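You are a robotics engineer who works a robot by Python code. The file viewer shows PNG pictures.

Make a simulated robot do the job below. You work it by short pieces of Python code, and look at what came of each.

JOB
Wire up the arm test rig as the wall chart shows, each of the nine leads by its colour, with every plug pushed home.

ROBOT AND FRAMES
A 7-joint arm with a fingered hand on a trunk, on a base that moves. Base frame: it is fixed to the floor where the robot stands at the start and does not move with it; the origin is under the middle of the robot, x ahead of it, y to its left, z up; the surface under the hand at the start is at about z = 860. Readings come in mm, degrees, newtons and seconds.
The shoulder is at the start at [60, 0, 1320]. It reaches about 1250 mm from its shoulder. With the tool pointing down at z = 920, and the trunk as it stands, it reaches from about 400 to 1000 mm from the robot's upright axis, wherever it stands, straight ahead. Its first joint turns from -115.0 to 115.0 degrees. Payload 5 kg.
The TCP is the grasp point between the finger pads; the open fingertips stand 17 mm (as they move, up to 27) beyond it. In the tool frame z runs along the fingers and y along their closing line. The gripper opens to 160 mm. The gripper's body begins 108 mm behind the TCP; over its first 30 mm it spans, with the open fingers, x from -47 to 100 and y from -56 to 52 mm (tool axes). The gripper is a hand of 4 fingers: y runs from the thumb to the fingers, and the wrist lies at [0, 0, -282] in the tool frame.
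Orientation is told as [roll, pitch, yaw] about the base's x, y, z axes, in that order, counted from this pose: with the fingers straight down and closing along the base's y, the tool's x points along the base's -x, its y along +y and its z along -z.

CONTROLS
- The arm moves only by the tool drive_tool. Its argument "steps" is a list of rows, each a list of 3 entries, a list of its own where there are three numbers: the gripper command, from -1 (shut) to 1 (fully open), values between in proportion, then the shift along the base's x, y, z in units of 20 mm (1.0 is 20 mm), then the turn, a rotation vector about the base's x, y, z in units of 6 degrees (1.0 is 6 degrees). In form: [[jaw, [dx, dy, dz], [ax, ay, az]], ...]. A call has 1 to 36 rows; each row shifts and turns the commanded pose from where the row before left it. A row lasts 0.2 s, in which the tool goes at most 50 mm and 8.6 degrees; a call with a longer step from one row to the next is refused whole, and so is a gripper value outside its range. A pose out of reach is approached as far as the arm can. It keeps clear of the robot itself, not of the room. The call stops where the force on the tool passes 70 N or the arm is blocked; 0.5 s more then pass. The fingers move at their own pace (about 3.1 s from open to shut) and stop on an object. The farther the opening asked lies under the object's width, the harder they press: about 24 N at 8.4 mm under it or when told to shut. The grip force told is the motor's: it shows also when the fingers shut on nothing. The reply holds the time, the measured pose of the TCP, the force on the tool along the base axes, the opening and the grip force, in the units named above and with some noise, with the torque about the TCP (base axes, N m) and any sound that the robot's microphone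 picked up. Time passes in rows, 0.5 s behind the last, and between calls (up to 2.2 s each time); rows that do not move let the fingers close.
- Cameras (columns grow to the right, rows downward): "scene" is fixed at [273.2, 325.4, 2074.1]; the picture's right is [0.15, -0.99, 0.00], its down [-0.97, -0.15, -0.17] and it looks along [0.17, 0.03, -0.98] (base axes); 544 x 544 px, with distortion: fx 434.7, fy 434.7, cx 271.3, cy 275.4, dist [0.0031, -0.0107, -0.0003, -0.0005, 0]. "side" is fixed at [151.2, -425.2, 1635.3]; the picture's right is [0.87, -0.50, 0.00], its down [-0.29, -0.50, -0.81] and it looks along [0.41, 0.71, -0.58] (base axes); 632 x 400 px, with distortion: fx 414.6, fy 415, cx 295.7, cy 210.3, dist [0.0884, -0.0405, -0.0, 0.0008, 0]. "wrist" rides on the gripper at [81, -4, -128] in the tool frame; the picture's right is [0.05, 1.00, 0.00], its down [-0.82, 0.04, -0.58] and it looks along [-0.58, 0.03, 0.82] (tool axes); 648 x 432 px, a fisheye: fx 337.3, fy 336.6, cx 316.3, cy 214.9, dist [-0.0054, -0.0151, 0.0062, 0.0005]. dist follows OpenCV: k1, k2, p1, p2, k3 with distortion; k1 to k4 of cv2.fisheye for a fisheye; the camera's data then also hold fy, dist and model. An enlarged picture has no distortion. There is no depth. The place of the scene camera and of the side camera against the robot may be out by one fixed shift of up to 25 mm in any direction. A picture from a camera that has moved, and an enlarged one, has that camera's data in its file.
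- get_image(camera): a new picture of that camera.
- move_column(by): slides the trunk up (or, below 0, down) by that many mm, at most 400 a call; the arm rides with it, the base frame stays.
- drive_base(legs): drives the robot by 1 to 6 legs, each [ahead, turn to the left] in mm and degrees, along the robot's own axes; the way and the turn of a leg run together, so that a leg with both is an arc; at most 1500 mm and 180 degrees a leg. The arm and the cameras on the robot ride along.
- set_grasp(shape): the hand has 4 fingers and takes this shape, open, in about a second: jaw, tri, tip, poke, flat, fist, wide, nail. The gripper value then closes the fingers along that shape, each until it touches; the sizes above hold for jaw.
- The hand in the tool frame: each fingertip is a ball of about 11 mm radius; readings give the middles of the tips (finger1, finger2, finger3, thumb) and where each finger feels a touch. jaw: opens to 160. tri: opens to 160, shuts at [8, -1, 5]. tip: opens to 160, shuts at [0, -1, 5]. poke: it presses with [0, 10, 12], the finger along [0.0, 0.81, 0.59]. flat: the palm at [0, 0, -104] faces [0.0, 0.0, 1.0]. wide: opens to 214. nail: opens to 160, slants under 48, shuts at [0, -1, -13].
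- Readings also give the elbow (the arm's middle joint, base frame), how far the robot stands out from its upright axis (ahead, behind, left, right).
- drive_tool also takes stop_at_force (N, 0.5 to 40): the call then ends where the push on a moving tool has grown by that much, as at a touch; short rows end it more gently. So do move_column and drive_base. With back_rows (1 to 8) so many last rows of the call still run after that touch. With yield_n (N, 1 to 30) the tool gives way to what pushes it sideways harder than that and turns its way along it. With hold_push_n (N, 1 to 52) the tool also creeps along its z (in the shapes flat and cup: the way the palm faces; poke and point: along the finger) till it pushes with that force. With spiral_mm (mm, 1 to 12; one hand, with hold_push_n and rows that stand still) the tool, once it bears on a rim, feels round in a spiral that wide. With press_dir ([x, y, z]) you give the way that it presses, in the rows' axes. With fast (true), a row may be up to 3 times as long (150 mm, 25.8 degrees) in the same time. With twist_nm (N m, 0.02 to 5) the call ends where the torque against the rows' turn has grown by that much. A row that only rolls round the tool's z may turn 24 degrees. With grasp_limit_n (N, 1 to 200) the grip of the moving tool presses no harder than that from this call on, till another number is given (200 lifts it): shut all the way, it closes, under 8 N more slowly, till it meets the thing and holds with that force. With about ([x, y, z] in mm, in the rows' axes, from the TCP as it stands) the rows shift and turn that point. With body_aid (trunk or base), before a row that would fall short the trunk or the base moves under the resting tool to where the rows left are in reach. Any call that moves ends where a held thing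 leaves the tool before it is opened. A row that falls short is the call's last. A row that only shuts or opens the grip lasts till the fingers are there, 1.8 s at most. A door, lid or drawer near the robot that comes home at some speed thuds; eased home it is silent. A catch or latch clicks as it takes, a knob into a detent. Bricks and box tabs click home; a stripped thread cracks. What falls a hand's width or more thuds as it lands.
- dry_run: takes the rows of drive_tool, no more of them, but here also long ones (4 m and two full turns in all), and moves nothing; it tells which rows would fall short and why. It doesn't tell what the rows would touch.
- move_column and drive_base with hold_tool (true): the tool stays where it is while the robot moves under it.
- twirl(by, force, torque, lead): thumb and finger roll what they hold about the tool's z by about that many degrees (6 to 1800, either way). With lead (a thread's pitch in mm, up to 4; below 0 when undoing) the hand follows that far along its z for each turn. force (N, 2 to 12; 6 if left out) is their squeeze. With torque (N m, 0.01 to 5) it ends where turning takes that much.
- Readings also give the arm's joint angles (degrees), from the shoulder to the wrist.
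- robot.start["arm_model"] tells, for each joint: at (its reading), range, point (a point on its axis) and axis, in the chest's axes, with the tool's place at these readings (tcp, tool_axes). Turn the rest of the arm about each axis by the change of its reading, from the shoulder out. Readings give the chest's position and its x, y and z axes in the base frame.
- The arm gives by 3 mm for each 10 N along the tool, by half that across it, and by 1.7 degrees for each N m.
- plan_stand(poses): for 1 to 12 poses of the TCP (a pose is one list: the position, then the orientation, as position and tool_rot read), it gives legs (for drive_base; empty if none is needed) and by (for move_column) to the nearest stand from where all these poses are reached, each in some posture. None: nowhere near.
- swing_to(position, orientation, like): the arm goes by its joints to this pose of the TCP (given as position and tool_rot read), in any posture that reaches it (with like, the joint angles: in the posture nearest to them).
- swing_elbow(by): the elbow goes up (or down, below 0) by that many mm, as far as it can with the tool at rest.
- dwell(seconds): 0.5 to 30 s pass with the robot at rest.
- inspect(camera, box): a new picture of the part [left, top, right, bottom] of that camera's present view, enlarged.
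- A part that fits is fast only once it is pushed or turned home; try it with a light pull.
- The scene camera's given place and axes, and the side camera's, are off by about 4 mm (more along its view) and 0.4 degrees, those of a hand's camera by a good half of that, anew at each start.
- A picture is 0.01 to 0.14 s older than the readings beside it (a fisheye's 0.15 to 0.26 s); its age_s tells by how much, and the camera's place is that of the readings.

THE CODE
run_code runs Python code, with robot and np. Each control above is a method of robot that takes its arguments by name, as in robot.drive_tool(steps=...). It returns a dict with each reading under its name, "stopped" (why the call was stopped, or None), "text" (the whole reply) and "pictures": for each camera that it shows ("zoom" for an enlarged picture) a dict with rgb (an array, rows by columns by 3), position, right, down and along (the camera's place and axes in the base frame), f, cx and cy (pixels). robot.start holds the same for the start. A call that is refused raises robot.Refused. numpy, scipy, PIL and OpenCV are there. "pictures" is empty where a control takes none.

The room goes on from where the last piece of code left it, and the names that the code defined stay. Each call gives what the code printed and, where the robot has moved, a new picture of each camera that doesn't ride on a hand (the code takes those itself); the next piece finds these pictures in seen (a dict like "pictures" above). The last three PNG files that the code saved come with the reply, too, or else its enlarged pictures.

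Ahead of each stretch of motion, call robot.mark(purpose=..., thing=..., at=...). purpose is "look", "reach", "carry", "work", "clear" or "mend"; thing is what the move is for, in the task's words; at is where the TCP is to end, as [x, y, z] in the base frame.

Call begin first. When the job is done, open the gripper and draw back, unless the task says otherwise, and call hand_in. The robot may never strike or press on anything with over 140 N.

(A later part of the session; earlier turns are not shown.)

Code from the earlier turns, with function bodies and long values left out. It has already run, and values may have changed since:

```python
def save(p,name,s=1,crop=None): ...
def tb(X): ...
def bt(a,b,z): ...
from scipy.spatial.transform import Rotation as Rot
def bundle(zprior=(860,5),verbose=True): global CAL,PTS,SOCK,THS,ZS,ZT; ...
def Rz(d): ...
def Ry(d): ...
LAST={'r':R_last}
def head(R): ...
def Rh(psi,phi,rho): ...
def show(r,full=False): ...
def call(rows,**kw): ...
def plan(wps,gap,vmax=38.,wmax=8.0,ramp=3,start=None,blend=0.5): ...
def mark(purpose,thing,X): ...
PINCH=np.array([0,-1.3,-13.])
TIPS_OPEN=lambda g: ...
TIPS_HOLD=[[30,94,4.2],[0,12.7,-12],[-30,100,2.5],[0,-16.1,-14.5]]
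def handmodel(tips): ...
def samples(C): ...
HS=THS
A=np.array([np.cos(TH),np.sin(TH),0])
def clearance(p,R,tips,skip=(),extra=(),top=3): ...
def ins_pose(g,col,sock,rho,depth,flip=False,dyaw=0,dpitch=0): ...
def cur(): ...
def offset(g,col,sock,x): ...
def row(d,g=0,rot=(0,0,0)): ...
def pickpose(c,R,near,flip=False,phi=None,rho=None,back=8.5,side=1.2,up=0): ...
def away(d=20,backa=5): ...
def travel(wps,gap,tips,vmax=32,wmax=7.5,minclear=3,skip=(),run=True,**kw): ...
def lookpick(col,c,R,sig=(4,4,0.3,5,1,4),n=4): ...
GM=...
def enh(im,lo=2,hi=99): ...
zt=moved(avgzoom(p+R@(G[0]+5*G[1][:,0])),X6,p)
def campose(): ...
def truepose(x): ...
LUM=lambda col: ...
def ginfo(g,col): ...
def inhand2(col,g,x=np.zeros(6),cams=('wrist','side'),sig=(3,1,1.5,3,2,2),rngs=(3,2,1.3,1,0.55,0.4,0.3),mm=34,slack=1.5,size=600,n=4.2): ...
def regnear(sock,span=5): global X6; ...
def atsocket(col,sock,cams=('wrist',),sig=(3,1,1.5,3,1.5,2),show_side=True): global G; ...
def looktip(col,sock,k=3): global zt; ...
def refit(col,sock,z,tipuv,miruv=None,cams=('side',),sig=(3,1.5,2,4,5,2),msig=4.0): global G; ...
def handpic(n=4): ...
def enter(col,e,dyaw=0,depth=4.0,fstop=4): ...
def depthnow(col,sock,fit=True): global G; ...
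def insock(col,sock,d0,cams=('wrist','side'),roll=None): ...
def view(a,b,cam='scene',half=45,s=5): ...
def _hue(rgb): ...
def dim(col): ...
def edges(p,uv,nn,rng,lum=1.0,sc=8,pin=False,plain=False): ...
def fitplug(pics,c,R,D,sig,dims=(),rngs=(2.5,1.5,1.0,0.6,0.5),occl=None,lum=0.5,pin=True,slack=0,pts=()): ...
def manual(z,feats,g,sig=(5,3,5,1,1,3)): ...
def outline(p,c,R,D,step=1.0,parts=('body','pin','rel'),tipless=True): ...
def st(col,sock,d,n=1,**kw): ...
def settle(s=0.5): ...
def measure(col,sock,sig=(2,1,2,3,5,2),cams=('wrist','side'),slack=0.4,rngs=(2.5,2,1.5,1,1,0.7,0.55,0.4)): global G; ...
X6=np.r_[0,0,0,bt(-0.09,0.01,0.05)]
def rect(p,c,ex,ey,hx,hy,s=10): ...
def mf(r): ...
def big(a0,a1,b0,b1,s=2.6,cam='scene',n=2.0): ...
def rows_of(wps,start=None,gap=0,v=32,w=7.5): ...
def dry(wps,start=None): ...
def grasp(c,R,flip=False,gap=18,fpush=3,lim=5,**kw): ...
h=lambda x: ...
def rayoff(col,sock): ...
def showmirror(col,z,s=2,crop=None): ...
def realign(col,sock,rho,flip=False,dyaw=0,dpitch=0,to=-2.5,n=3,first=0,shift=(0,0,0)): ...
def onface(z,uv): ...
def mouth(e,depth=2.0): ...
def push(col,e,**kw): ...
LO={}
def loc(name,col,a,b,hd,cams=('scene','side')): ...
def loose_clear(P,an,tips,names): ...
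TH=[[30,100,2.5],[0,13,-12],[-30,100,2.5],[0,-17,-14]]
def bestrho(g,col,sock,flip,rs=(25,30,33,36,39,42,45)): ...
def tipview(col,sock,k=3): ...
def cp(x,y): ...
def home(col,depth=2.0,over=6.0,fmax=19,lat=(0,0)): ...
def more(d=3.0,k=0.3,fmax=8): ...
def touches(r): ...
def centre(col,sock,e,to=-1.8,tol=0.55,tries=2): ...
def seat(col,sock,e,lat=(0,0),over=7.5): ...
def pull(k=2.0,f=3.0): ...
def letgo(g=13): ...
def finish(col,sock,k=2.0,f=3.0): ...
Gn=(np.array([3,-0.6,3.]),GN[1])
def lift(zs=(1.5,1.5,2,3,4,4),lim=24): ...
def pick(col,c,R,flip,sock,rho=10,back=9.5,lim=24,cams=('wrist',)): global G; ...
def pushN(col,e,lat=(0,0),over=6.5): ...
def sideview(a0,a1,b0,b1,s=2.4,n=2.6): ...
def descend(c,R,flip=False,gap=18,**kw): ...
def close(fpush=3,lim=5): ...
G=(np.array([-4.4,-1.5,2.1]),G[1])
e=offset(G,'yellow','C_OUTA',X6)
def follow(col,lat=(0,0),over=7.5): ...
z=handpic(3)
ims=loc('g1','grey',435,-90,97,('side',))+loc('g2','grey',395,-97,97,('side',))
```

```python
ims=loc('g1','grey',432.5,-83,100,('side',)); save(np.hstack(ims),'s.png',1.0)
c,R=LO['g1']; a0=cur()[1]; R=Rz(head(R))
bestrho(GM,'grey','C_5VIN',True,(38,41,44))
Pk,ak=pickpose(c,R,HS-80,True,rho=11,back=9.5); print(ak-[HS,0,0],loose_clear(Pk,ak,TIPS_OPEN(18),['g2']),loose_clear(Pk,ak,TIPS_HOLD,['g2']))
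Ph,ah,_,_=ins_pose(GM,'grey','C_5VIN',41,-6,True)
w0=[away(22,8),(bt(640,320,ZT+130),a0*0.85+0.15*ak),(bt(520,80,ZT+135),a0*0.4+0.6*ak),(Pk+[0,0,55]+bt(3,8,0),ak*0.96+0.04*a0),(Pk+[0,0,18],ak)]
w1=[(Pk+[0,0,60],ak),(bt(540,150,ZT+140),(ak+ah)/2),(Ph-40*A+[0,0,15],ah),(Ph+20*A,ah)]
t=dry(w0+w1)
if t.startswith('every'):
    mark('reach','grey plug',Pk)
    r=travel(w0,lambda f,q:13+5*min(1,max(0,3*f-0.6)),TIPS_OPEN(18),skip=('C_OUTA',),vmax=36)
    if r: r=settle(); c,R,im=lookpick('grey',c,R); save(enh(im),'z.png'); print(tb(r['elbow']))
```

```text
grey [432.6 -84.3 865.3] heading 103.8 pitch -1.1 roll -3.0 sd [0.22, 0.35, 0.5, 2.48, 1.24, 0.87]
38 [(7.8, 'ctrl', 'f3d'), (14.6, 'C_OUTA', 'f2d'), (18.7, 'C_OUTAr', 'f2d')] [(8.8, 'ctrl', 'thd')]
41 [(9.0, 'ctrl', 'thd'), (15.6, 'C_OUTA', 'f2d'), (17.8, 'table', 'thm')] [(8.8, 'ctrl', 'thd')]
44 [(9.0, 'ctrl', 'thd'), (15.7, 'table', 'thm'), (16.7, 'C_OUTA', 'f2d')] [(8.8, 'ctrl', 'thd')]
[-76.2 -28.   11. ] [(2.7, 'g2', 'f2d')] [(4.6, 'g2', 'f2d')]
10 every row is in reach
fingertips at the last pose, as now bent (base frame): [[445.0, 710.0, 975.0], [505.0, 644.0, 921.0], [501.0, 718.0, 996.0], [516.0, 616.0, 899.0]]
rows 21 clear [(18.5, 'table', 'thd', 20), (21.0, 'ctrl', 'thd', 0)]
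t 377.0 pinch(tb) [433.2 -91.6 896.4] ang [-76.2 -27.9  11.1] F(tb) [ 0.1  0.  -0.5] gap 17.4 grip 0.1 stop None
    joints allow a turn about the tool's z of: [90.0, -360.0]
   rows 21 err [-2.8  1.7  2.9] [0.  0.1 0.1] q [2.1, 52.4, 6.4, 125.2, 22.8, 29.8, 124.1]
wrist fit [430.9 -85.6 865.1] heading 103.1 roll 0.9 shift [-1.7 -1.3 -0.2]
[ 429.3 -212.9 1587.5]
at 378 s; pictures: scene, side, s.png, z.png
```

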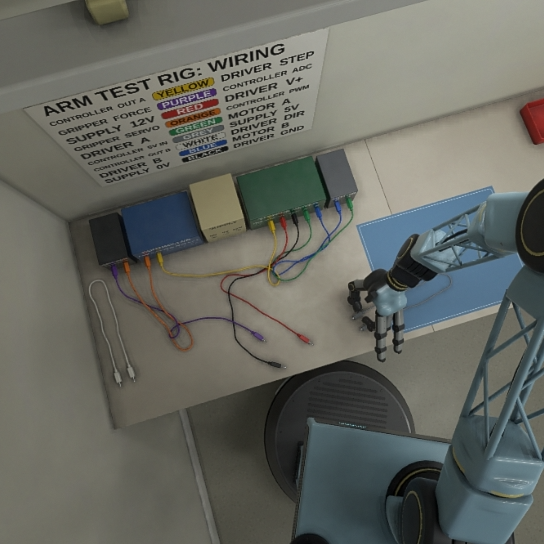

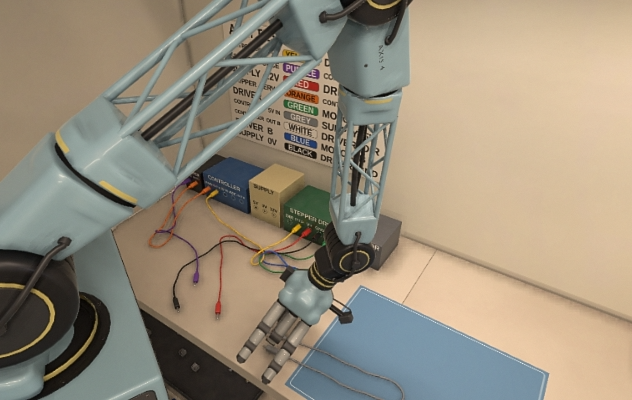

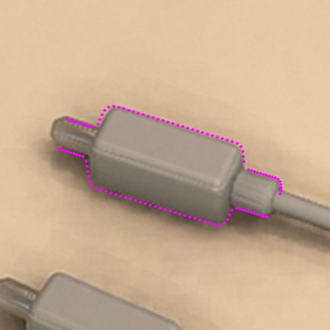

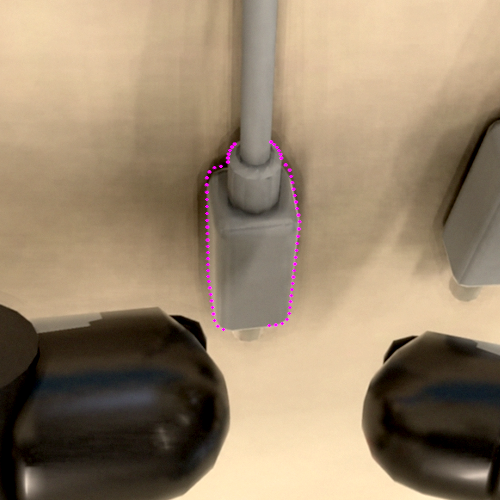

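```python
ok=pick('grey',c,R,True,'C_5VIN',rho=11); print(ok)
if ok:
    Gx=(np.array([-3.5,-0.8,3.5]),GM[1]@Ry(-2)); G=Gx
    Ph,ah,_,_=ins_pose(Gx,'grey','C_5VIN',41,-9,True); P0,a0=cur(); print(ah-[HS,0,0]); Ph=Ph+bt(-1,-1,1.0)
    w1=[(P0+[0,0,35]+bt(2,8,0),a0+[-2,0,2]),(bt(480,40,ZT+130),np.array([HS-100,-28,16])),(bt(570,215,ZT+130),np.array([HS-135,-27,28])),(bt(660,330,ZT+90),np.array([HS-170,-25,39])),(Ph,ah)]
    r=travel(w1,0,TIPS_HOLD,vmax=30,wmax=7,grasp_limit_n=24)
    if r: r=settle(); show(r); tipview('grey','C_5VIN'); print(tb(r['elbow']))
```

```text
t 379.3 pinch(tb) [435.7 -96.5 877.5] ang [-76.7 -27.9  11. ] F(tb) [ 0.1  1.1 -0.3] gap 17.3 grip 0.1 stop stopped in row 7: the force on the tool changed by as much as was asked; the commanded pose now lies on the row's line, as far along as the tool got
    touch: [-, -, -, [8.0, -23.1, -2.0]]
    joints allow a turn about the tool's z of: [90.0, -360.0]
    stopped in row 7: the force on the tool changed by as much as was asked; the commanded pose now lies on the row's line, as far along as the tool got
t 381.2 pinch(tb) [435.8 -96.5 877. ] ang [-76.7 -27.9  11. ] F(tb) [ 0.3 -0.1  3.9] gap 6.9 grip 4.9 stop None
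    mean force: [-0.12, 0.19, 3.71]
    touch: [[35.2, 100.0, 10.4], [1.2, 6.0, -7.1], -, [5.2, -7.9, -3.9]]
    joints allow a turn about the tool's z of: [90.0, -360.0]
[[30.0, 101.0, 1.7], [-0.1, 12.8, -11.9], [-29.8, 105.5, -0.1], [0.2, -15.6, -13.4]]
t 382.7 pinch(tb) [435.  -96.2 891.8] ang [-76.7 -27.9  11. ] F(tb) [ 0.1  0.4 -0.4] gap 3.7 grip 10.8 stop None
    touch: [-, [0.6, 4.5, -2.3], -, [1.1, -7.1, -3.5]]
    joints allow a turn about the tool's z of: [90.0, -360.0]
[[30.4, 93.3, 5.1], [-0.5, 11.5, -12.1], [-30.2, 93.1, 5.6], [0.2, -15.6, -13.4]]
in hand: centre [-3.0, -0.9, 1.2] tip [-25.3, -1.6, 10.1] phi 21.6 delta -1.5 sd [1.01, 0.16, 0.73, 1.41, 1.32, 0.51] off [0. 0. 0.]
elbow [ 431.9 -216.8 1581.7]
True
[-180.  -24.   41.]
rows 23 clear [(15.1, 'ctrl', 'f3d', 22), (22.1, 'table', 'f1d', 0)]
t 387.9 pinch(tb) [707.8 348.9 912.3] ang [-180.2  -24.2   41. ] F(tb) [-0.4 -0.1  0.3] gap 2.0 grip 10.8 stop None
    touch: [-, [1.0, 5.9, -1.7], -, [1.7, -7.5, -2.0]]
    joints allow a turn about the tool's z of: [50.0, -310.0]
   rows 23 err [1.4 0.2 0.7] [-0.2 -0.2 -0. ] q [-31.7, 60.6, 18.2, 109.7, 147.1, 28.2, 144.4]
t 388.5 pinch(tb) [708.  349.1 911.8] ang [-180.2  -24.2   41. ] F(tb) [ 0.5  0.1 -0.4] gap 2.0 grip 10.3 stop None
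    mean force: [0.04, -0.67, -0.23]
    touch: [-, [1.2, 6.2, -2.9], -, [1.1, -7.2, -2.3]]
true-minus-cam(tb) [-0.66, -0.28, -1.77] [-0.08, 0.01, 0.1] sd [0.36, 0.27, 0.25] C_ADC:0.78/0.4 C_OUTB:0.79/0.7 S_0V:0.55/0.4 S_12V:0.65/0.3
predicted tip (2x) [641.1 823.5] mirror [ 627.5 1013.1] socket [628.5 926.9]
tip-socket (a,b,z) [-6.69, 0.33, -0.02] yaw -0.3 pitch 0.0
crop origin 400 650 (shown 2x more)
[ 505.5   39.6 1526.2]
at 388 s; pictures: scene, side, s.png, z.png
```

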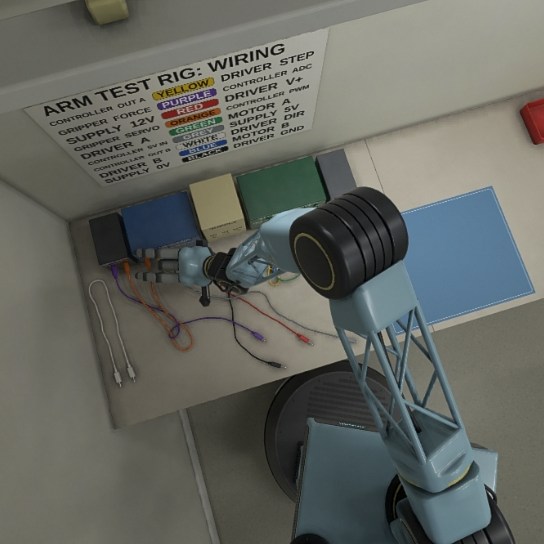

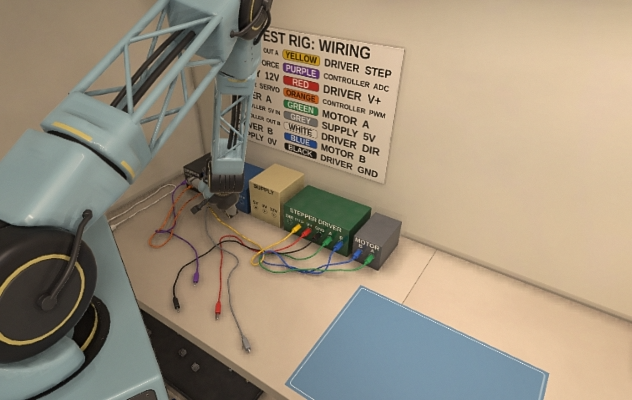

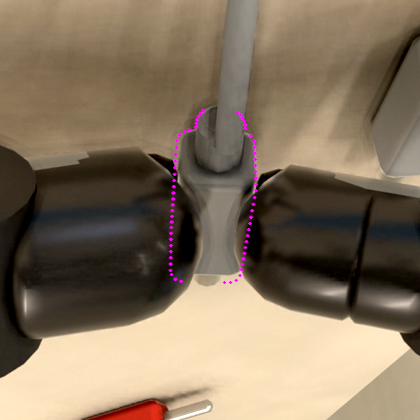

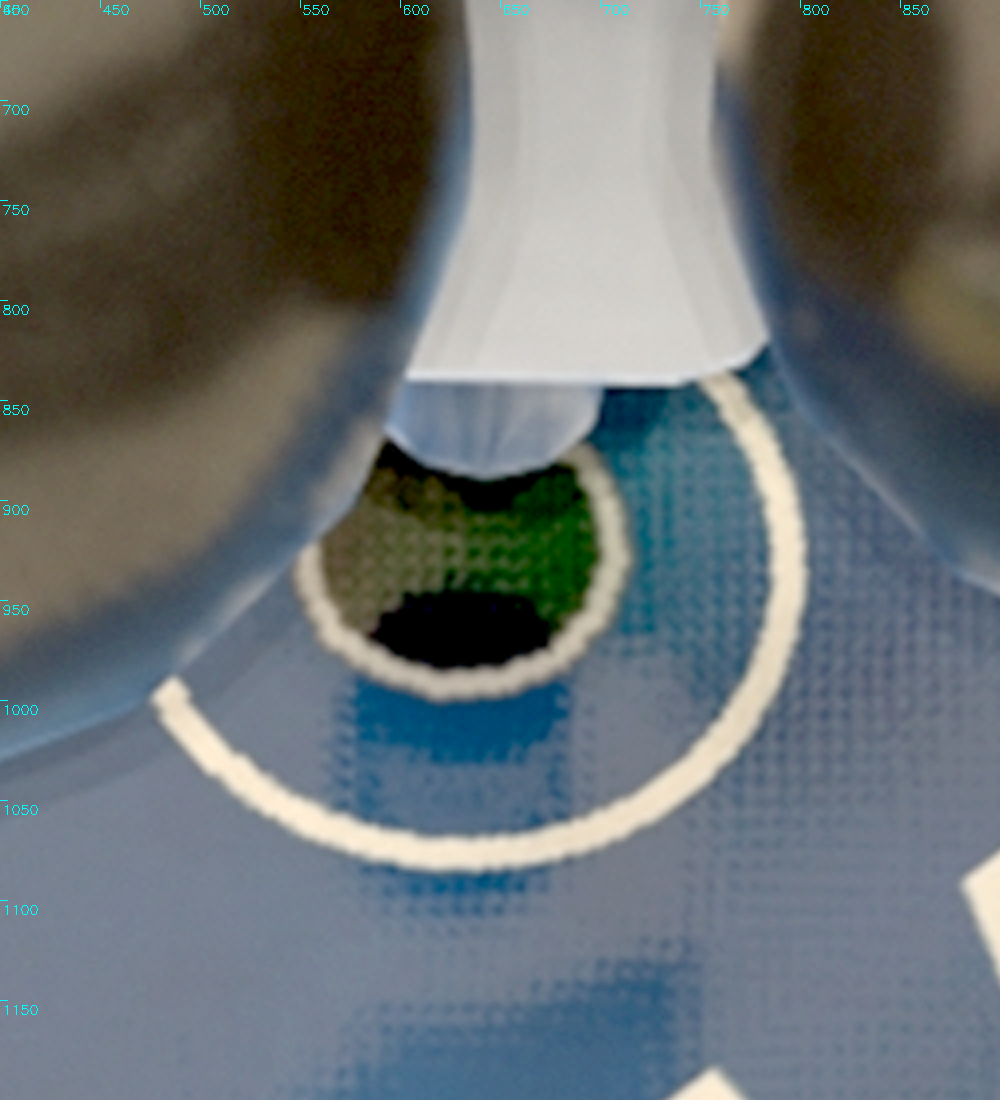

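```python
e=refit('grey','C_5VIN',zt,cp(487,362),cp(461,710),cams=(),sig=(3,1.5,3,4,6,3),msig=2.0)
print('foot',tb(onface(zt,cp(473,536))-onface(zt,cp(464,553))),'ringreg',tb(onface(zt,cp(464,553))-SOCK['C_5VIN']))
```

```text
centre [-3.9, -0.4, 4.5] tip [-26.1, -0.7, 13.5] phi 22.1 delta -0.8 [0.22, 0.04, 0.16, 1.1, 0.28, 0.14] [0. 0. 0.]
tip-socket (a,b,z) [-5.92, 0.38, 0.07] yaw -2.1 pitch 1.0
foot [ 0.   0.4 -0.2] ringreg [0.  0.1 0.1]
at 388 s; pictures: z.png
```

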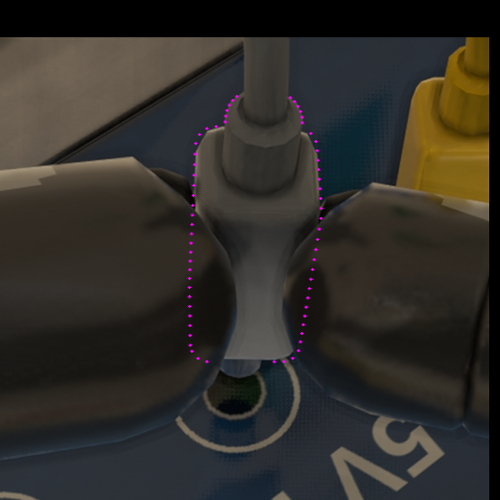

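```python
mark('work','grey plug into CONTROLLER 5V IN',SOCK['C_5VIN']-20*A)
ok=pushN('grey',np.array([-5.9,0.3,-0.1]),lat=(-1.6,0.8),over=7.5); z=handpic(3); save(enh(z['rgb']),'z.png',1)
```

```text
t 390.4 pinch(tb) [716.2 348.6 912.5] ang [-179.9  -24.3   40.9] F(tb) [-2.   1.5  0.6] gap 2.2 grip 23.6 stop None
    mean force: [-2.22, 0.44, 0.62]
    touch: [-, [-1.0, 5.6, -2.1], -, [1.2, -7.4, -2.0]]
    joints allow a turn about the tool's z of: [50.0, -320.0]
   mean F(tb) [-1.8  1.3  0.6]
   followed the side load; F [-2.8  0.9  1.2]
t 393.3 pinch(tb) [725.5 346.8 912.3] ang [-180.2  -23.8   40.9] F(tb) [-12.6   1.7   2.5] gap 2.2 grip 24.4 stop None
    mean force: [-10.96, -3.79, 2.03]
    touch: [-, [1.4, 5.1, -2.0], -, [0.7, -6.9, -1.4]]
    joints allow a turn about the tool's z of: [50.0, -330.0]
    heard: snap
   mean F(tb) [-11.5   1.3   2. ]
SNAP
at 393 s; pictures: scene, side, z.png
```

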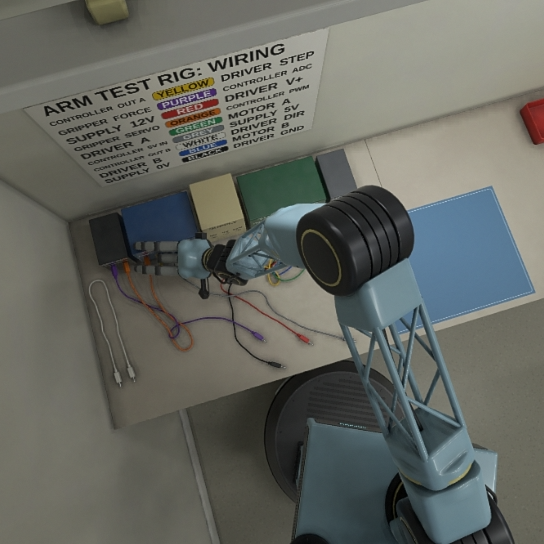

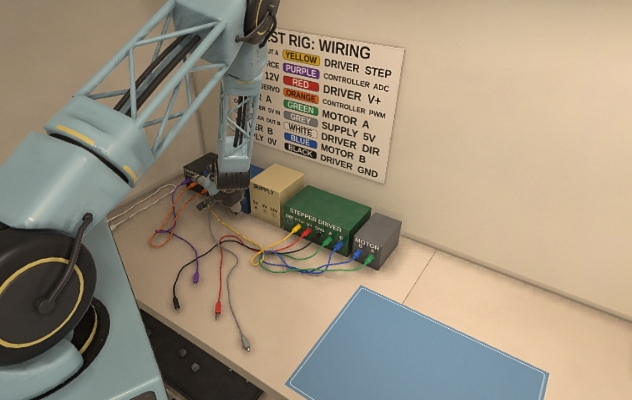

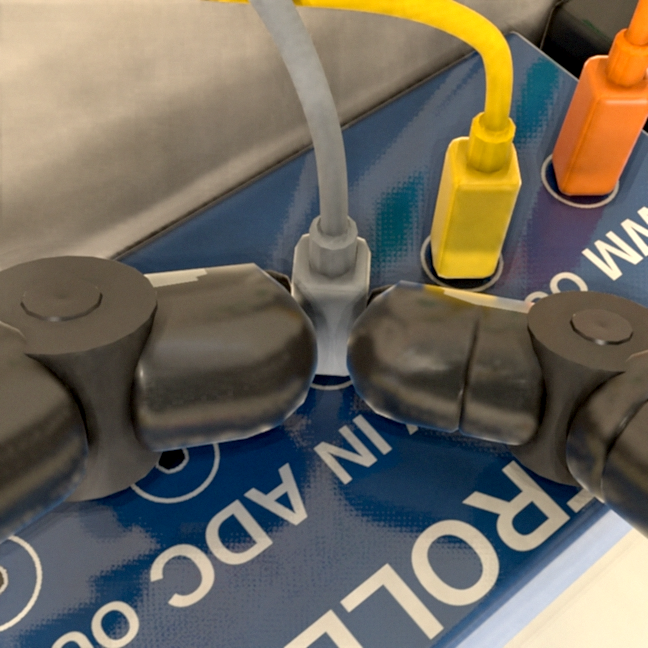

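```python
finish('grey','C_5VIN',k=2.1,f=3)
ims=loc('w1','white',462,549,184,('scene','side'))+loc('w2','white',460,586,184,('scene','side')); save(np.hstack(ims),'s.png')
save(big(330,770,250,630,2.4,n=2.4),'z.png')
TS=[[30,106,-1],[0,12,-11.5],[-30,106,-1],[0,-15,-14]]
for phi in (-15,-20):
  for rho in (7,9,11):
    P=bt(460,566,ZT+16); an=np.array([HS-86,phi,rho]); Rk=Rh(*an)
    print(phi,rho,clearance(P-Rk@PINCH,Rk,TS,top=2),loose_clear(P,an,TS,['w1','w2']))
```

```text
pull: F [ 1.6  2.8 -0.9] moved -0.3 []
t 396.1 pinch(tb) [725.2 346.8 912.8] ang [-180.3  -24.1   40.9] F(tb) [0.8 0.3 0. ] gap 13.1 grip 0.0 stop None
    joints allow a turn about the tool's z of: [50.0, -320.0]
white [462.7 548.  865.1] heading -173.7 pitch 0.7 roll -4.0 sd [0.12, 0.09, 0.2, 1.26, 0.81, 0.33]
white [459.9 585.5 865.2] heading -175.6 pitch 0.5 roll -4.8 sd [0.12, 0.13, 0.34, 1.31, 1.0, 0.38]
-15 7 [(-0.6, 'table', 'f1d'), (12.2, 'wall', 'back')] [(-0.2, 'w1', 'thd'), (1.5, 'w2', 'thd')]
-15 9 [(2.3, 'table', 'thd'), (11.8, 'wall', 'back')] [(-0.3, 'w1', 'thd'), (1.3, 'w2', 'thd')]
-15 11 [(1.8, 'table', 'thd'), (11.4, 'wall', 'back')] [(-0.5, 'w1', 'thd'), (1.2, 'w2', 'thd')]
-20 7 [(-2.8, 'table', 'f1d'), (20.7, 'wall', 'f3d')] [(-0.3, 'w1', 'thd'), (1.5, 'w2', 'thd')]
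-20 9 [(1.0, 'table', 'f1d'), (20.7, 'wall', 'f3d')] [(-0.5, 'w1', 'thd'), (1.4, 'w2', 'thd')]
-20 11 [(1.8, 'table', 'thd'), (20.6, 'wall', 'f3d')] [(-0.7, 'w1', 'thd'), (1.3, 'w2', 'thd')]
at 396 s; pictures: scene, side, s.png, z.png
```

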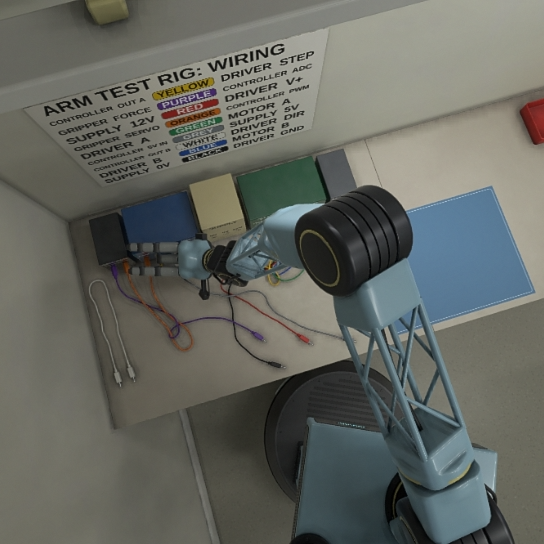

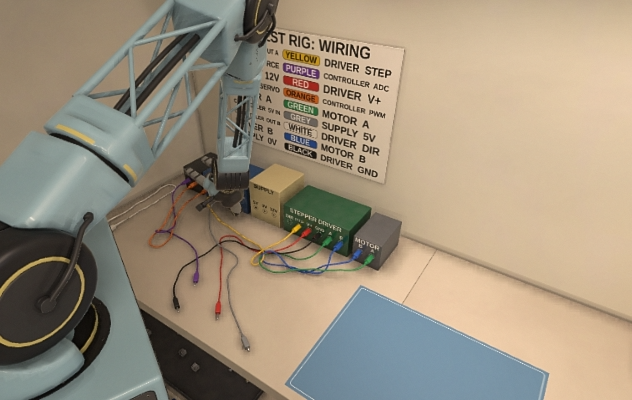

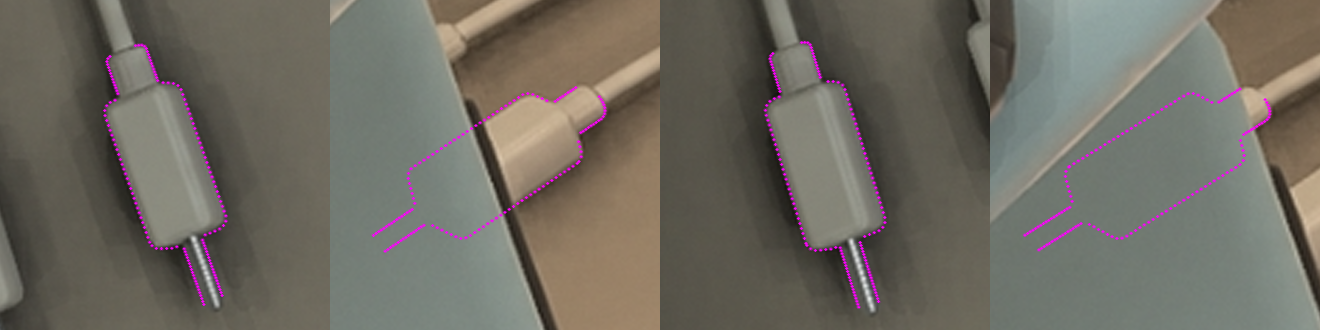

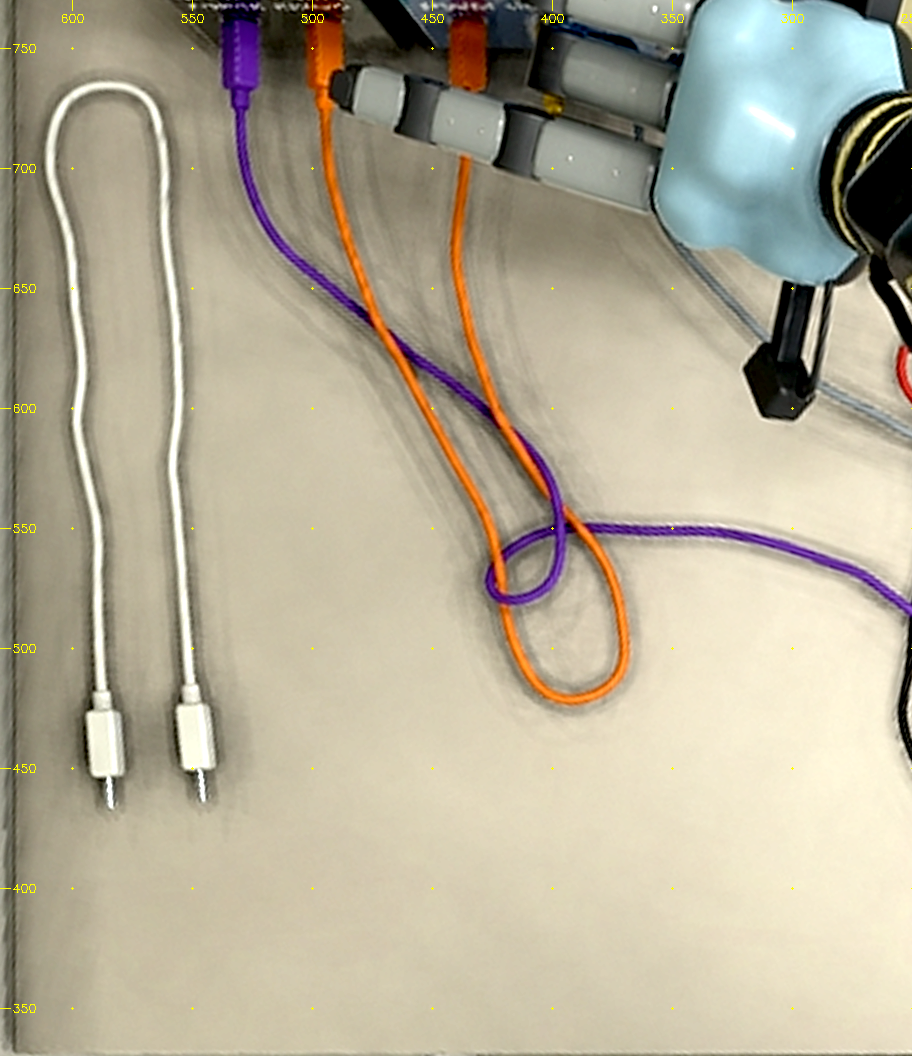

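```python
a0=cur()[1]; Pw=bt(460,565.5,ZT+16); aw=np.array([HS-86,-22,11.])
w0=[away(22,8),(bt(630,350,ZT+125),a0*0.8+0.2*aw),(bt(510,470,ZT+120),a0*0.25+0.75*aw),(Pw+[0,0,55]+bt(2,-8,0),aw*0.98+0.02*a0),(Pw+[0,0,20],aw)]
mark('reach','white plug by the wall',Pw)
r=travel(w0,lambda f,q:13-10*min(1,max(0,3*f-0.8)),TIPS_OPEN(13),skip=('C_5VIN',),vmax=32)
if r:
    r=settle(); show(r); print(r['fingertips'],tb(r['elbow']))
    ims=[]
    for k in ('w1','w2'):
        c,R,im=lookpick('white',*LO[k],sig=(4,4,0.3,5,1,4)); ims.append(enh(im)); LO[k+'w']=(c,R)
    save(np.hstack(ims),'z.png'); print(tb(campose()[0]+campose()[1]@PINCH))
```

```text
rows 19 clear [(18.7, 'ctrl', 'thd', 0), (21.0, 'table', 'thd', 18)]
t 400.4 pinch(tb) [460.2 566.6 895.4] ang [-86.  -21.8  11.3] F(tb) [0.6 0.4 0.3] gap 0.1 grip 23.8 stop None
    joints allow a turn about the tool's z of: [120.0, -260.0]
   rows 19 err [ 0.2  1.1 -0.2] [0.  0.2 0.3] q [-31.5, 82.2, 61.2, 97.4, 107.8, -38.2, 89.8]
t 400.9 pinch(tb) [460.2 566.5 895.5] ang [-86.1 -21.8  11.3] F(tb) [ 0.2 -0.7 -0.2] gap 0.1 grip 23.9 stop None
    mean force: [-0.01, 0.33, 0.19]
[[30.5, 95.5, 4.3], [0.2, 6.6, -12.3], [-29.9, 100.9, 1.2], [-1.4, -10.3, -15.6]] [ 543.6   66.9 1362.7]
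wrist fit [459.5 547.4 864.9] heading -173.2 roll -10.6 shift [-3.2 -0.6 -0.2]
wrist fit [456.8 585.1 865.1] heading -175.5 roll -15.0 shift [-3.1 -0.4 -0.1]
[460.2 567.2 895.3]
at 401 s; pictures: scene, side, z.png
```

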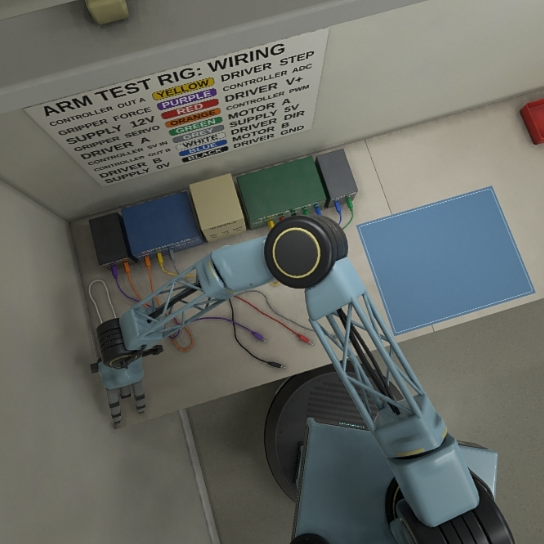

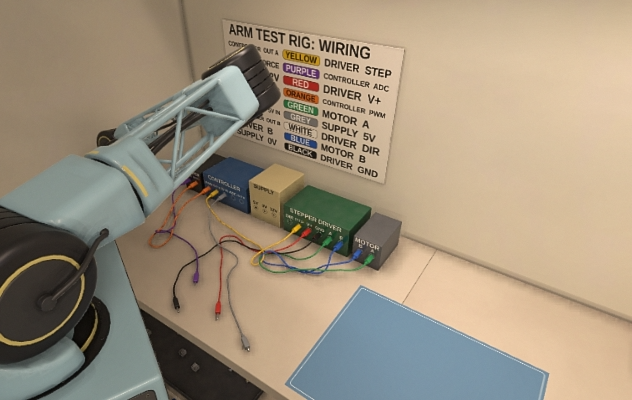

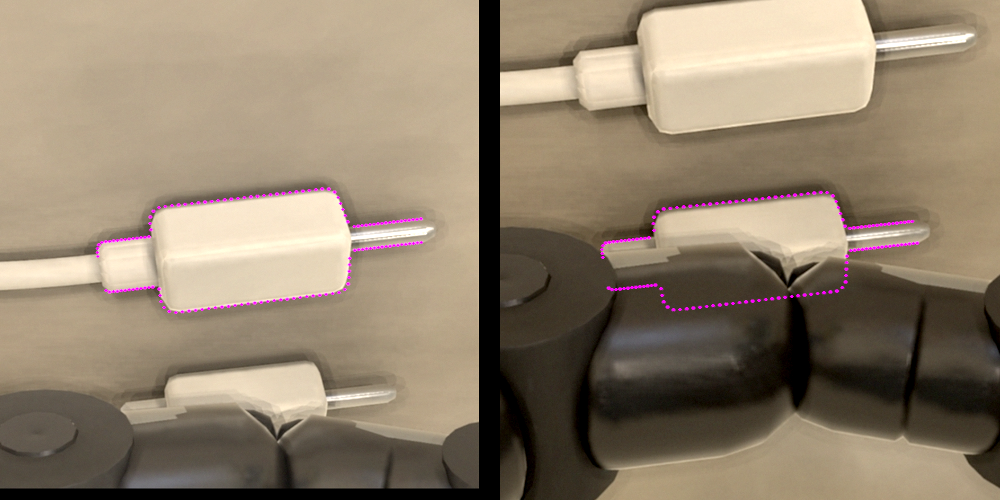

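```python
P0,a0=cur(); P0=campose()[0]+campose()[1]@PINCH; a1=a0+[0,0,3]
rv=np.degrees(Rot.from_matrix(Rh(*a1)@Rh(*a0).T).as_rotvec()); d=bt(458.5,565.8,0)-P0*[1,1,0]
R0_,R1_=Rh(*a0),Rh(*a1); d=d-(R1_-R0_)@PINCH
rows=[[-1,((d*0.5+[0,0,-5])/20).tolist(),(rv/12).tolist()]]*2+[[-1,[0,0,-0.2],[0,0,0]]]+[[-1,[0,0,-0.1],[0,0,0]]]*5
r=call(rows,stop_at_force=3); show(r)
P0,a0=cur()
if P0[2]-ZT<19:
    mark('work','slide the white plug off the wall',P0+bt(-28,-74,0))
    rows,q=plan([(P0+bt(-2,-9,1.2),a0+[1,0,0]),(P0+bt(-28,-74,1.2),a0+[24,0,0])],0,10,4,ramp=2)
    print(len(rows)); r=call(rows,stop_at_force=6); show(r)
    z=handpic(2); save(enh(z['rgb']),'z.png',1)
```

```text
t 403.1 pinch(tb) [458.4 565.8 874. ] ang [-86.  -21.9  13.9] F(tb) [1.3 0.1 1.5] gap 0.1 grip 24.4 stop stopped in row 8: the force on the tool changed by as much as was asked; the commanded pose now lies on the row's line, as far along as the tool got
    touch: [-, -, -, [5.4, -36.3, -7.6]]
    joints allow a turn about the tool's z of: [120.0, -260.0]
    stopped in row 8: the force on the tool changed by as much as was asked; the commanded pose now lies on the row's line, as far along as the tool got
10
t 406.9 pinch(tb) [430.3 491.4 875.5] ang [-61.8 -22.1  13.7] F(tb) [-0.7 -0.2  1.6] gap 0.1 grip 24.3 stop None
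    touch: [-, -, -, [5.3, -35.8, -8.2]]
    joints allow a turn about the tool's z of: [140.0, -230.0]
at 407 s; pictures: scene, side, z.png
```

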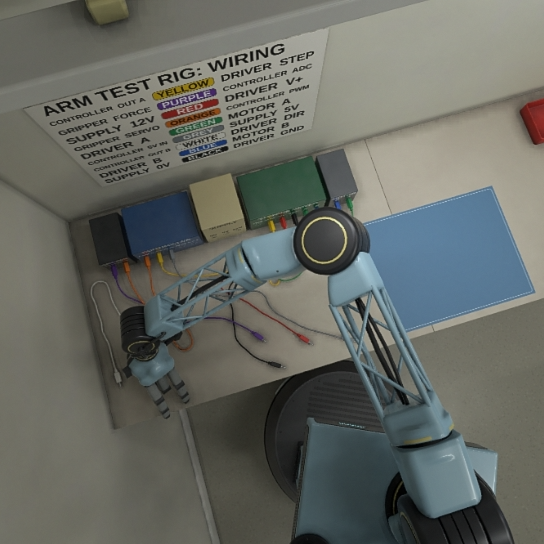

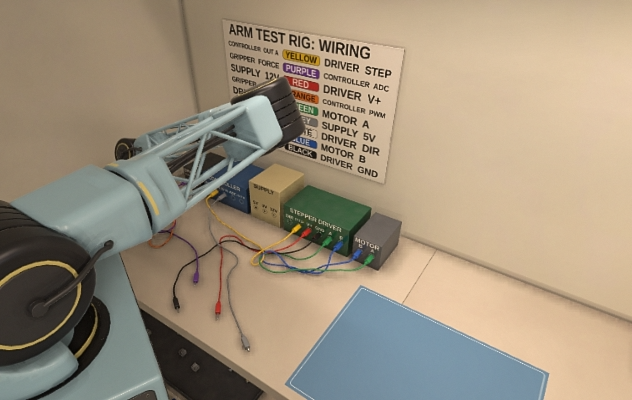

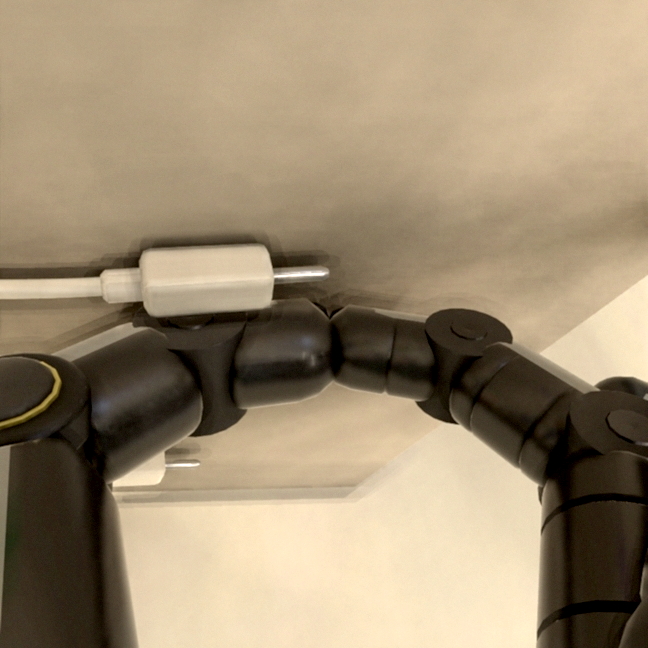

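```python
c,R,im=lookpick('white',bt(464,489,ZT+5.8),Rz(HS+208),sig=(5,5,0.3,3,1,6)); save(enh(im),'z.png')
LO['w2']=LO['w2w']
org=np.array([bt(a,b,ZT+2.5) for a,b in [(560,428),(545,424),(530,422),(515,421),(503,418),(492,413),(483,405),(478,393),(480,382),(487,372),(500,369),(520,370)]])
def cord_clear(P,an,tips,pts):
    R=Rh(*an); S,rr,n=samples(handmodel(tips)); W=P-R@PINCH+S@R.T; d=np.linalg.norm(W[:,None]-pts[None],axis=2).min(1)-rr-2.2; i=d.argmin(); return round(float(d[i]),1),str(n[i])
for sh in (0,10,20,30):
  for dh in (-20,0,15):
    cc=c+sh*Rz(HS-70)[:,0]; P,an=pickpose(cc,Rz(head(R)+dh),HS-150,False,rho=11,back=9.5); Rk=Rh(*an)
    print(sh,dh,tb(cc)[:2],loose_clear(P,an,TH,['w2'])[0],loose_clear(P,an,TIPS_HOLD,['w2'])[0],cord_clear(P,an,TIPS_OPEN(18),org),clearance(P-Rk@PINCH,Rk,TIPS_OPEN(18),skip=('table',),top=1))
```

```text
wrist fit [463.6 485.1 865.5] heading -148.3 roll -0.0 shift [-0.4 -3.9  0.2]
0 -20 [463.6 485.1] (-9.8, 'w2', 'f3d') (-9.8, 'w2', 'f3d') (14.0, 'thm') [(-2.7, 'wall', 'f3d')]
0 0 [463.6 485.1] (-6.3, 'w2', 'f3d') (-6.3, 'w2', 'f3d') (20.4, 'thm') [(1.5, 'wall', 'f3d')]
0 15 [463.6 485.1] (12.9, 'w2', 'f3m') (12.9, 'w2', 'f3m') (29.9, 'thm') [(14.7, 'wall', 'f3d')]
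10 -20 [467.  475.7] (-10.5, 'w2', 'f3d') (-10.5, 'w2', 'f3d') (7.8, 'thm') [(6.7, 'wall', 'f3d')]
10 0 [467.  475.7] (-6.8, 'w2', 'f3d') (-6.8, 'w2', 'f3d') (12.7, 'thm') [(10.9, 'wall', 'f3d')]
10 15 [467.  475.7] (13.3, 'w2', 'f3m') (13.3, 'w2', 'f3m') (20.9, 'thm') [(24.1, 'wall', 'f3d')]
20 -20 [470.5 466.3] (-2.2, 'w2', 'f3d') (-2.2, 'w2', 'f3d') (2.0, 'thm') [(16.1, 'wall', 'f3d')]
20 0 [470.5 466.3] (-2.4, 'w2', 'f3d') (-2.4, 'w2', 'f3d') (5.4, 'thm') [(20.3, 'wall', 'f3d')]
20 15 [470.5 466.3] (16.9, 'w2', 'f3m') (16.9, 'w2', 'f3m') (12.0, 'thm') [(33.5, 'wall', 'f3d')]
30 -20 [473.9 456.9] (7.2, 'w2', 'f3d') (7.2, 'w2', 'f3d') (-1.7, 'thm') [(25.5, 'wall', 'f3d')]
30 0 [473.9 456.9] (6.2, 'w2', 'f3d') (6.2, 'w2', 'f3d') (-0.7, 'thm') [(29.7, 'wall', 'f3d')]
30 15 [473.9 456.9] (23.0, 'w2', 'f3d') (23.0, 'w2', 'f3d') (4.2, 'thm') [(42.9, 'wall', 'f3d')]
at 407 s; pictures: z.png
```

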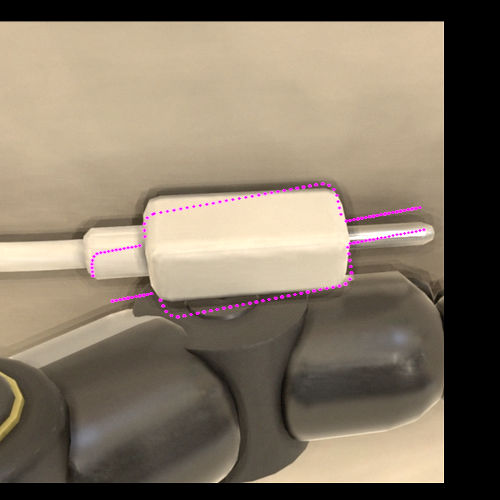

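```python
P0,a0=cur()
rows,q=plan([(P0+bt(2,-13,0.2),a0+[11,0,0]),(P0+bt(4.5,-26,0.3),a0+[22,0,0])],0,10,4.5,ramp=2)
r=call(rows+[row((0,0,0))]*2,stop_at_force=6); show(r)
c,R,im=lookpick('white',bt(468,472,ZT+5.8),Rz(HS+225),sig=(5,5,0.3,3,1,6)); save(enh(im),'z.png')
P,an=pickpose(c,R,HS-150,False,rho=11,back=9.5); Rk=Rh(*an)
print(loose_clear(P,an,TH,['w2'])[0],cord_clear(P,an,TIPS_OPEN(18),org),clearance(P-Rk@PINCH,Rk,TIPS_OPEN(18),skip=('table',),top=1))
```

```text
t 408.9 pinch(tb) [434.  464.5 876.7] ang [-40.1 -22.1  13.8] F(tb) [-0.4  0.4  0.2] gap 0.1 grip 23.8 stop None
    mean force: [-0.03, 0.36, 0.33]
    joints allow a turn about the tool's z of: [160.0, -210.0]
wrist fit [470.4 471.9 864.7] heading -148.6 roll 0.2 shift [ 2.4 -0.1 -0.7]
(-8.0, 'w2', 'f3d') (9.1, 'thm') [(14.5, 'wall', 'f3d')]
at 409 s; pictures: scene, side, z.png
```

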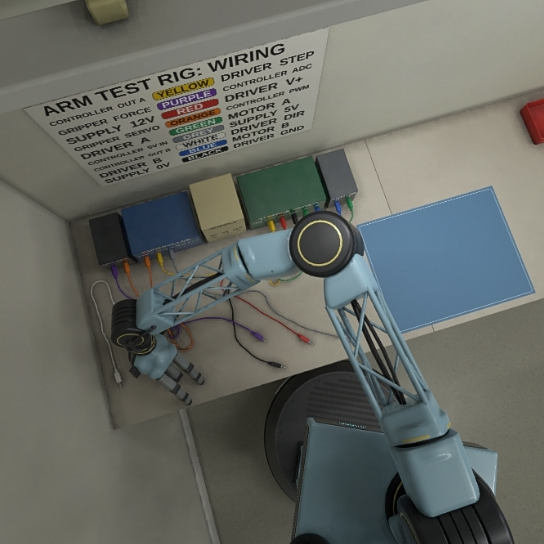

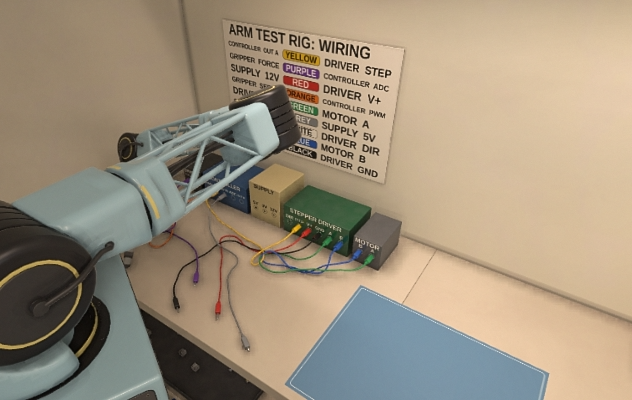

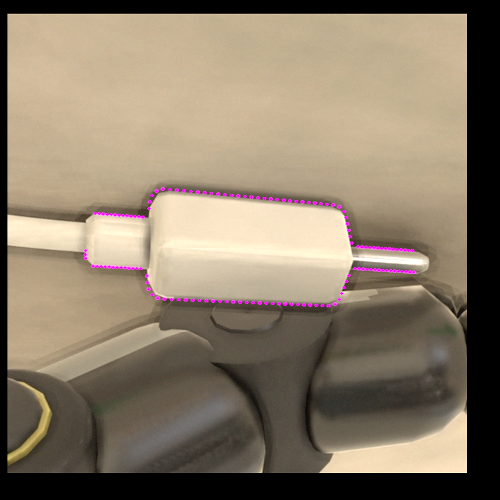

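```python
T5=[[30,103,0.5],[0,13,-12],[-30,103,0.5],[0,-17,-14]]
for dh in (4,6,8,10):
    P,an=pickpose(c,Rz(head(R)+dh),HS-150,False,rho=11,back=9.5); Rk=Rh(*an)
    print(dh,loose_clear(P,an,T5,['w2'])[0],loose_clear(P,an,TIPS_HOLD,['w2'])[0],loose_clear(P,an,TIPS_OPEN(18),['w2'])[0],cord_clear(P,an,TIPS_OPEN(18),org),clearance(P-Rk@PINCH,Rk,TIPS_OPEN(18),skip=('table',),top=1))
ims=loc('w2s','white',460,586,184,('scene',)); save(ims[0],'s.png')
bestrho(Gn,'white','D_DIR',False,(36,38,40,42))
```

```text
4 (-2.1, 'w2', 'f3d') (-2.6, 'w2', 'f3d') (9.5, 'w2', 'f3d') (10.7, 'thm') [(17.2, 'wall', 'f3d')]
6 (0.9, 'w2', 'f3d') (0.5, 'w2', 'f3d') (11.5, 'w2', 'f3d') (11.7, 'thm') [(18.7, 'wall', 'f3d')]
8 (3.7, 'w2', 'f3d') (3.3, 'w2', 'f3d') (13.8, 'w2', 'f3d') (12.8, 'thm') [(20.4, 'wall', 'f3d')]
10 (6.7, 'w2', 'f3d') (6.2, 'w2', 'f3d') (16.2, 'w2', 'f3d') (13.9, 'thm') [(22.3, 'wall', 'f3d')]
white [459.9 585.5 865.3] heading -176.1 pitch 0.1 roll -4.8 sd [0.14, 0.18, 0.5, 1.32, 1.35, 0.45]
36 [(1.8, 'driver', 'f1d'), (11.9, 'supply', 'thd'), (15.8, 'D_STEP', 'f2d')] [(9.7, 'driver', 'thd')]
38 [(4.2, 'driver', 'f1d'), (11.9, 'supply', 'thd'), (16.6, 'D_STEP', 'f2d')] [(9.7, 'driver', 'thd')]
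40 [(6.5, 'driver', 'f1d'), (9.6, 'supply', 'cam'), (17.3, 'D_STEP', 'f2d')] [(9.6, 'supply', 'cam')]
42 [(6.1, 'supply', 'cam'), (8.8, 'driver', 'f1d'), (17.8, 'table', 'thm')] [(6.1, 'supply', 'cam')]
at 409 s; pictures: s.png
```

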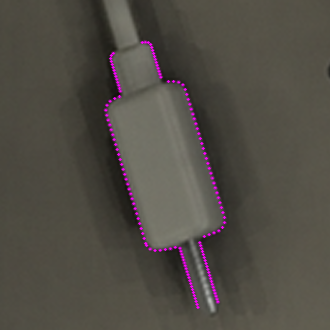

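```python
P0,a0=cur(); Pk,ak=pickpose(c,Rz(head(R)+7),HS-150,False,rho=11,back=9.5)
w0=[(P0+[0,0,28]+bt(-3,5,0),a0+[-3,2,0]),(bt(455,455,ZT+85),a0*0.5+0.5*ak),(Pk+[0,0,40]+bt(0,-3,0),ak*0.95+0.05*a0),(Pk+[0,0,18],ak)]
Ph,ah,_,_=ins_pose(Gn,'white','D_DIR',40,-7,False)
w1=[(Pk+[0,0,60],ak),(bt(520,230,ZT+140),(ak+ah)/2),(bt(600,20,ZT+140),ah),(Ph,ah)]
t=dry(w0+w1)
if t.startswith('every'):
    mark('reach','white plug',Pk)
    r=travel(w0,lambda f,q:18*min(1,max(0,4*f-0.4)),TIPS_OPEN(18),skip=('table',),grasp_limit_n=200)
    if r: r=settle(); c,R,im=lookpick('white',c,R); save(enh(im),'z.png'); print(tb(r['elbow']))
```

```text
11 every row is in reach
fingertips at the last pose, as now bent (base frame): [[653.0, 354.0, 970.0], [593.0, 401.0, 914.0], [612.0, 316.0, 948.0], [585.0, 413.0, 905.0]]
rows 17 clear [(19.6, 'wall', 'f3d', 16), (21.7, 'wall', 'f3d', 15)]
t 412.8 pinch(tb) [481.  478.1 891.7] ang [-141.5   28.2   11.3] F(tb) [-0.2 -0.2  0.4] gap 18.0 grip 0.0 stop None
    joints allow a turn about the tool's z of: [60.0, -300.0]
   rows 17 err [ 2.3  1.2 -1.9] [0.1 0.2 0.3] q [-40.1, 81.6, 53.3, 77.6, 137.5, -72.8, 120.0]
wrist fit [471.2 472.8 864.8] heading -148.0 roll -1.0 shift [0.8 0.9 0.1]
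[ 525.2  134.1 1363.3]
at 413 s; pictures: scene, side, z.png
```

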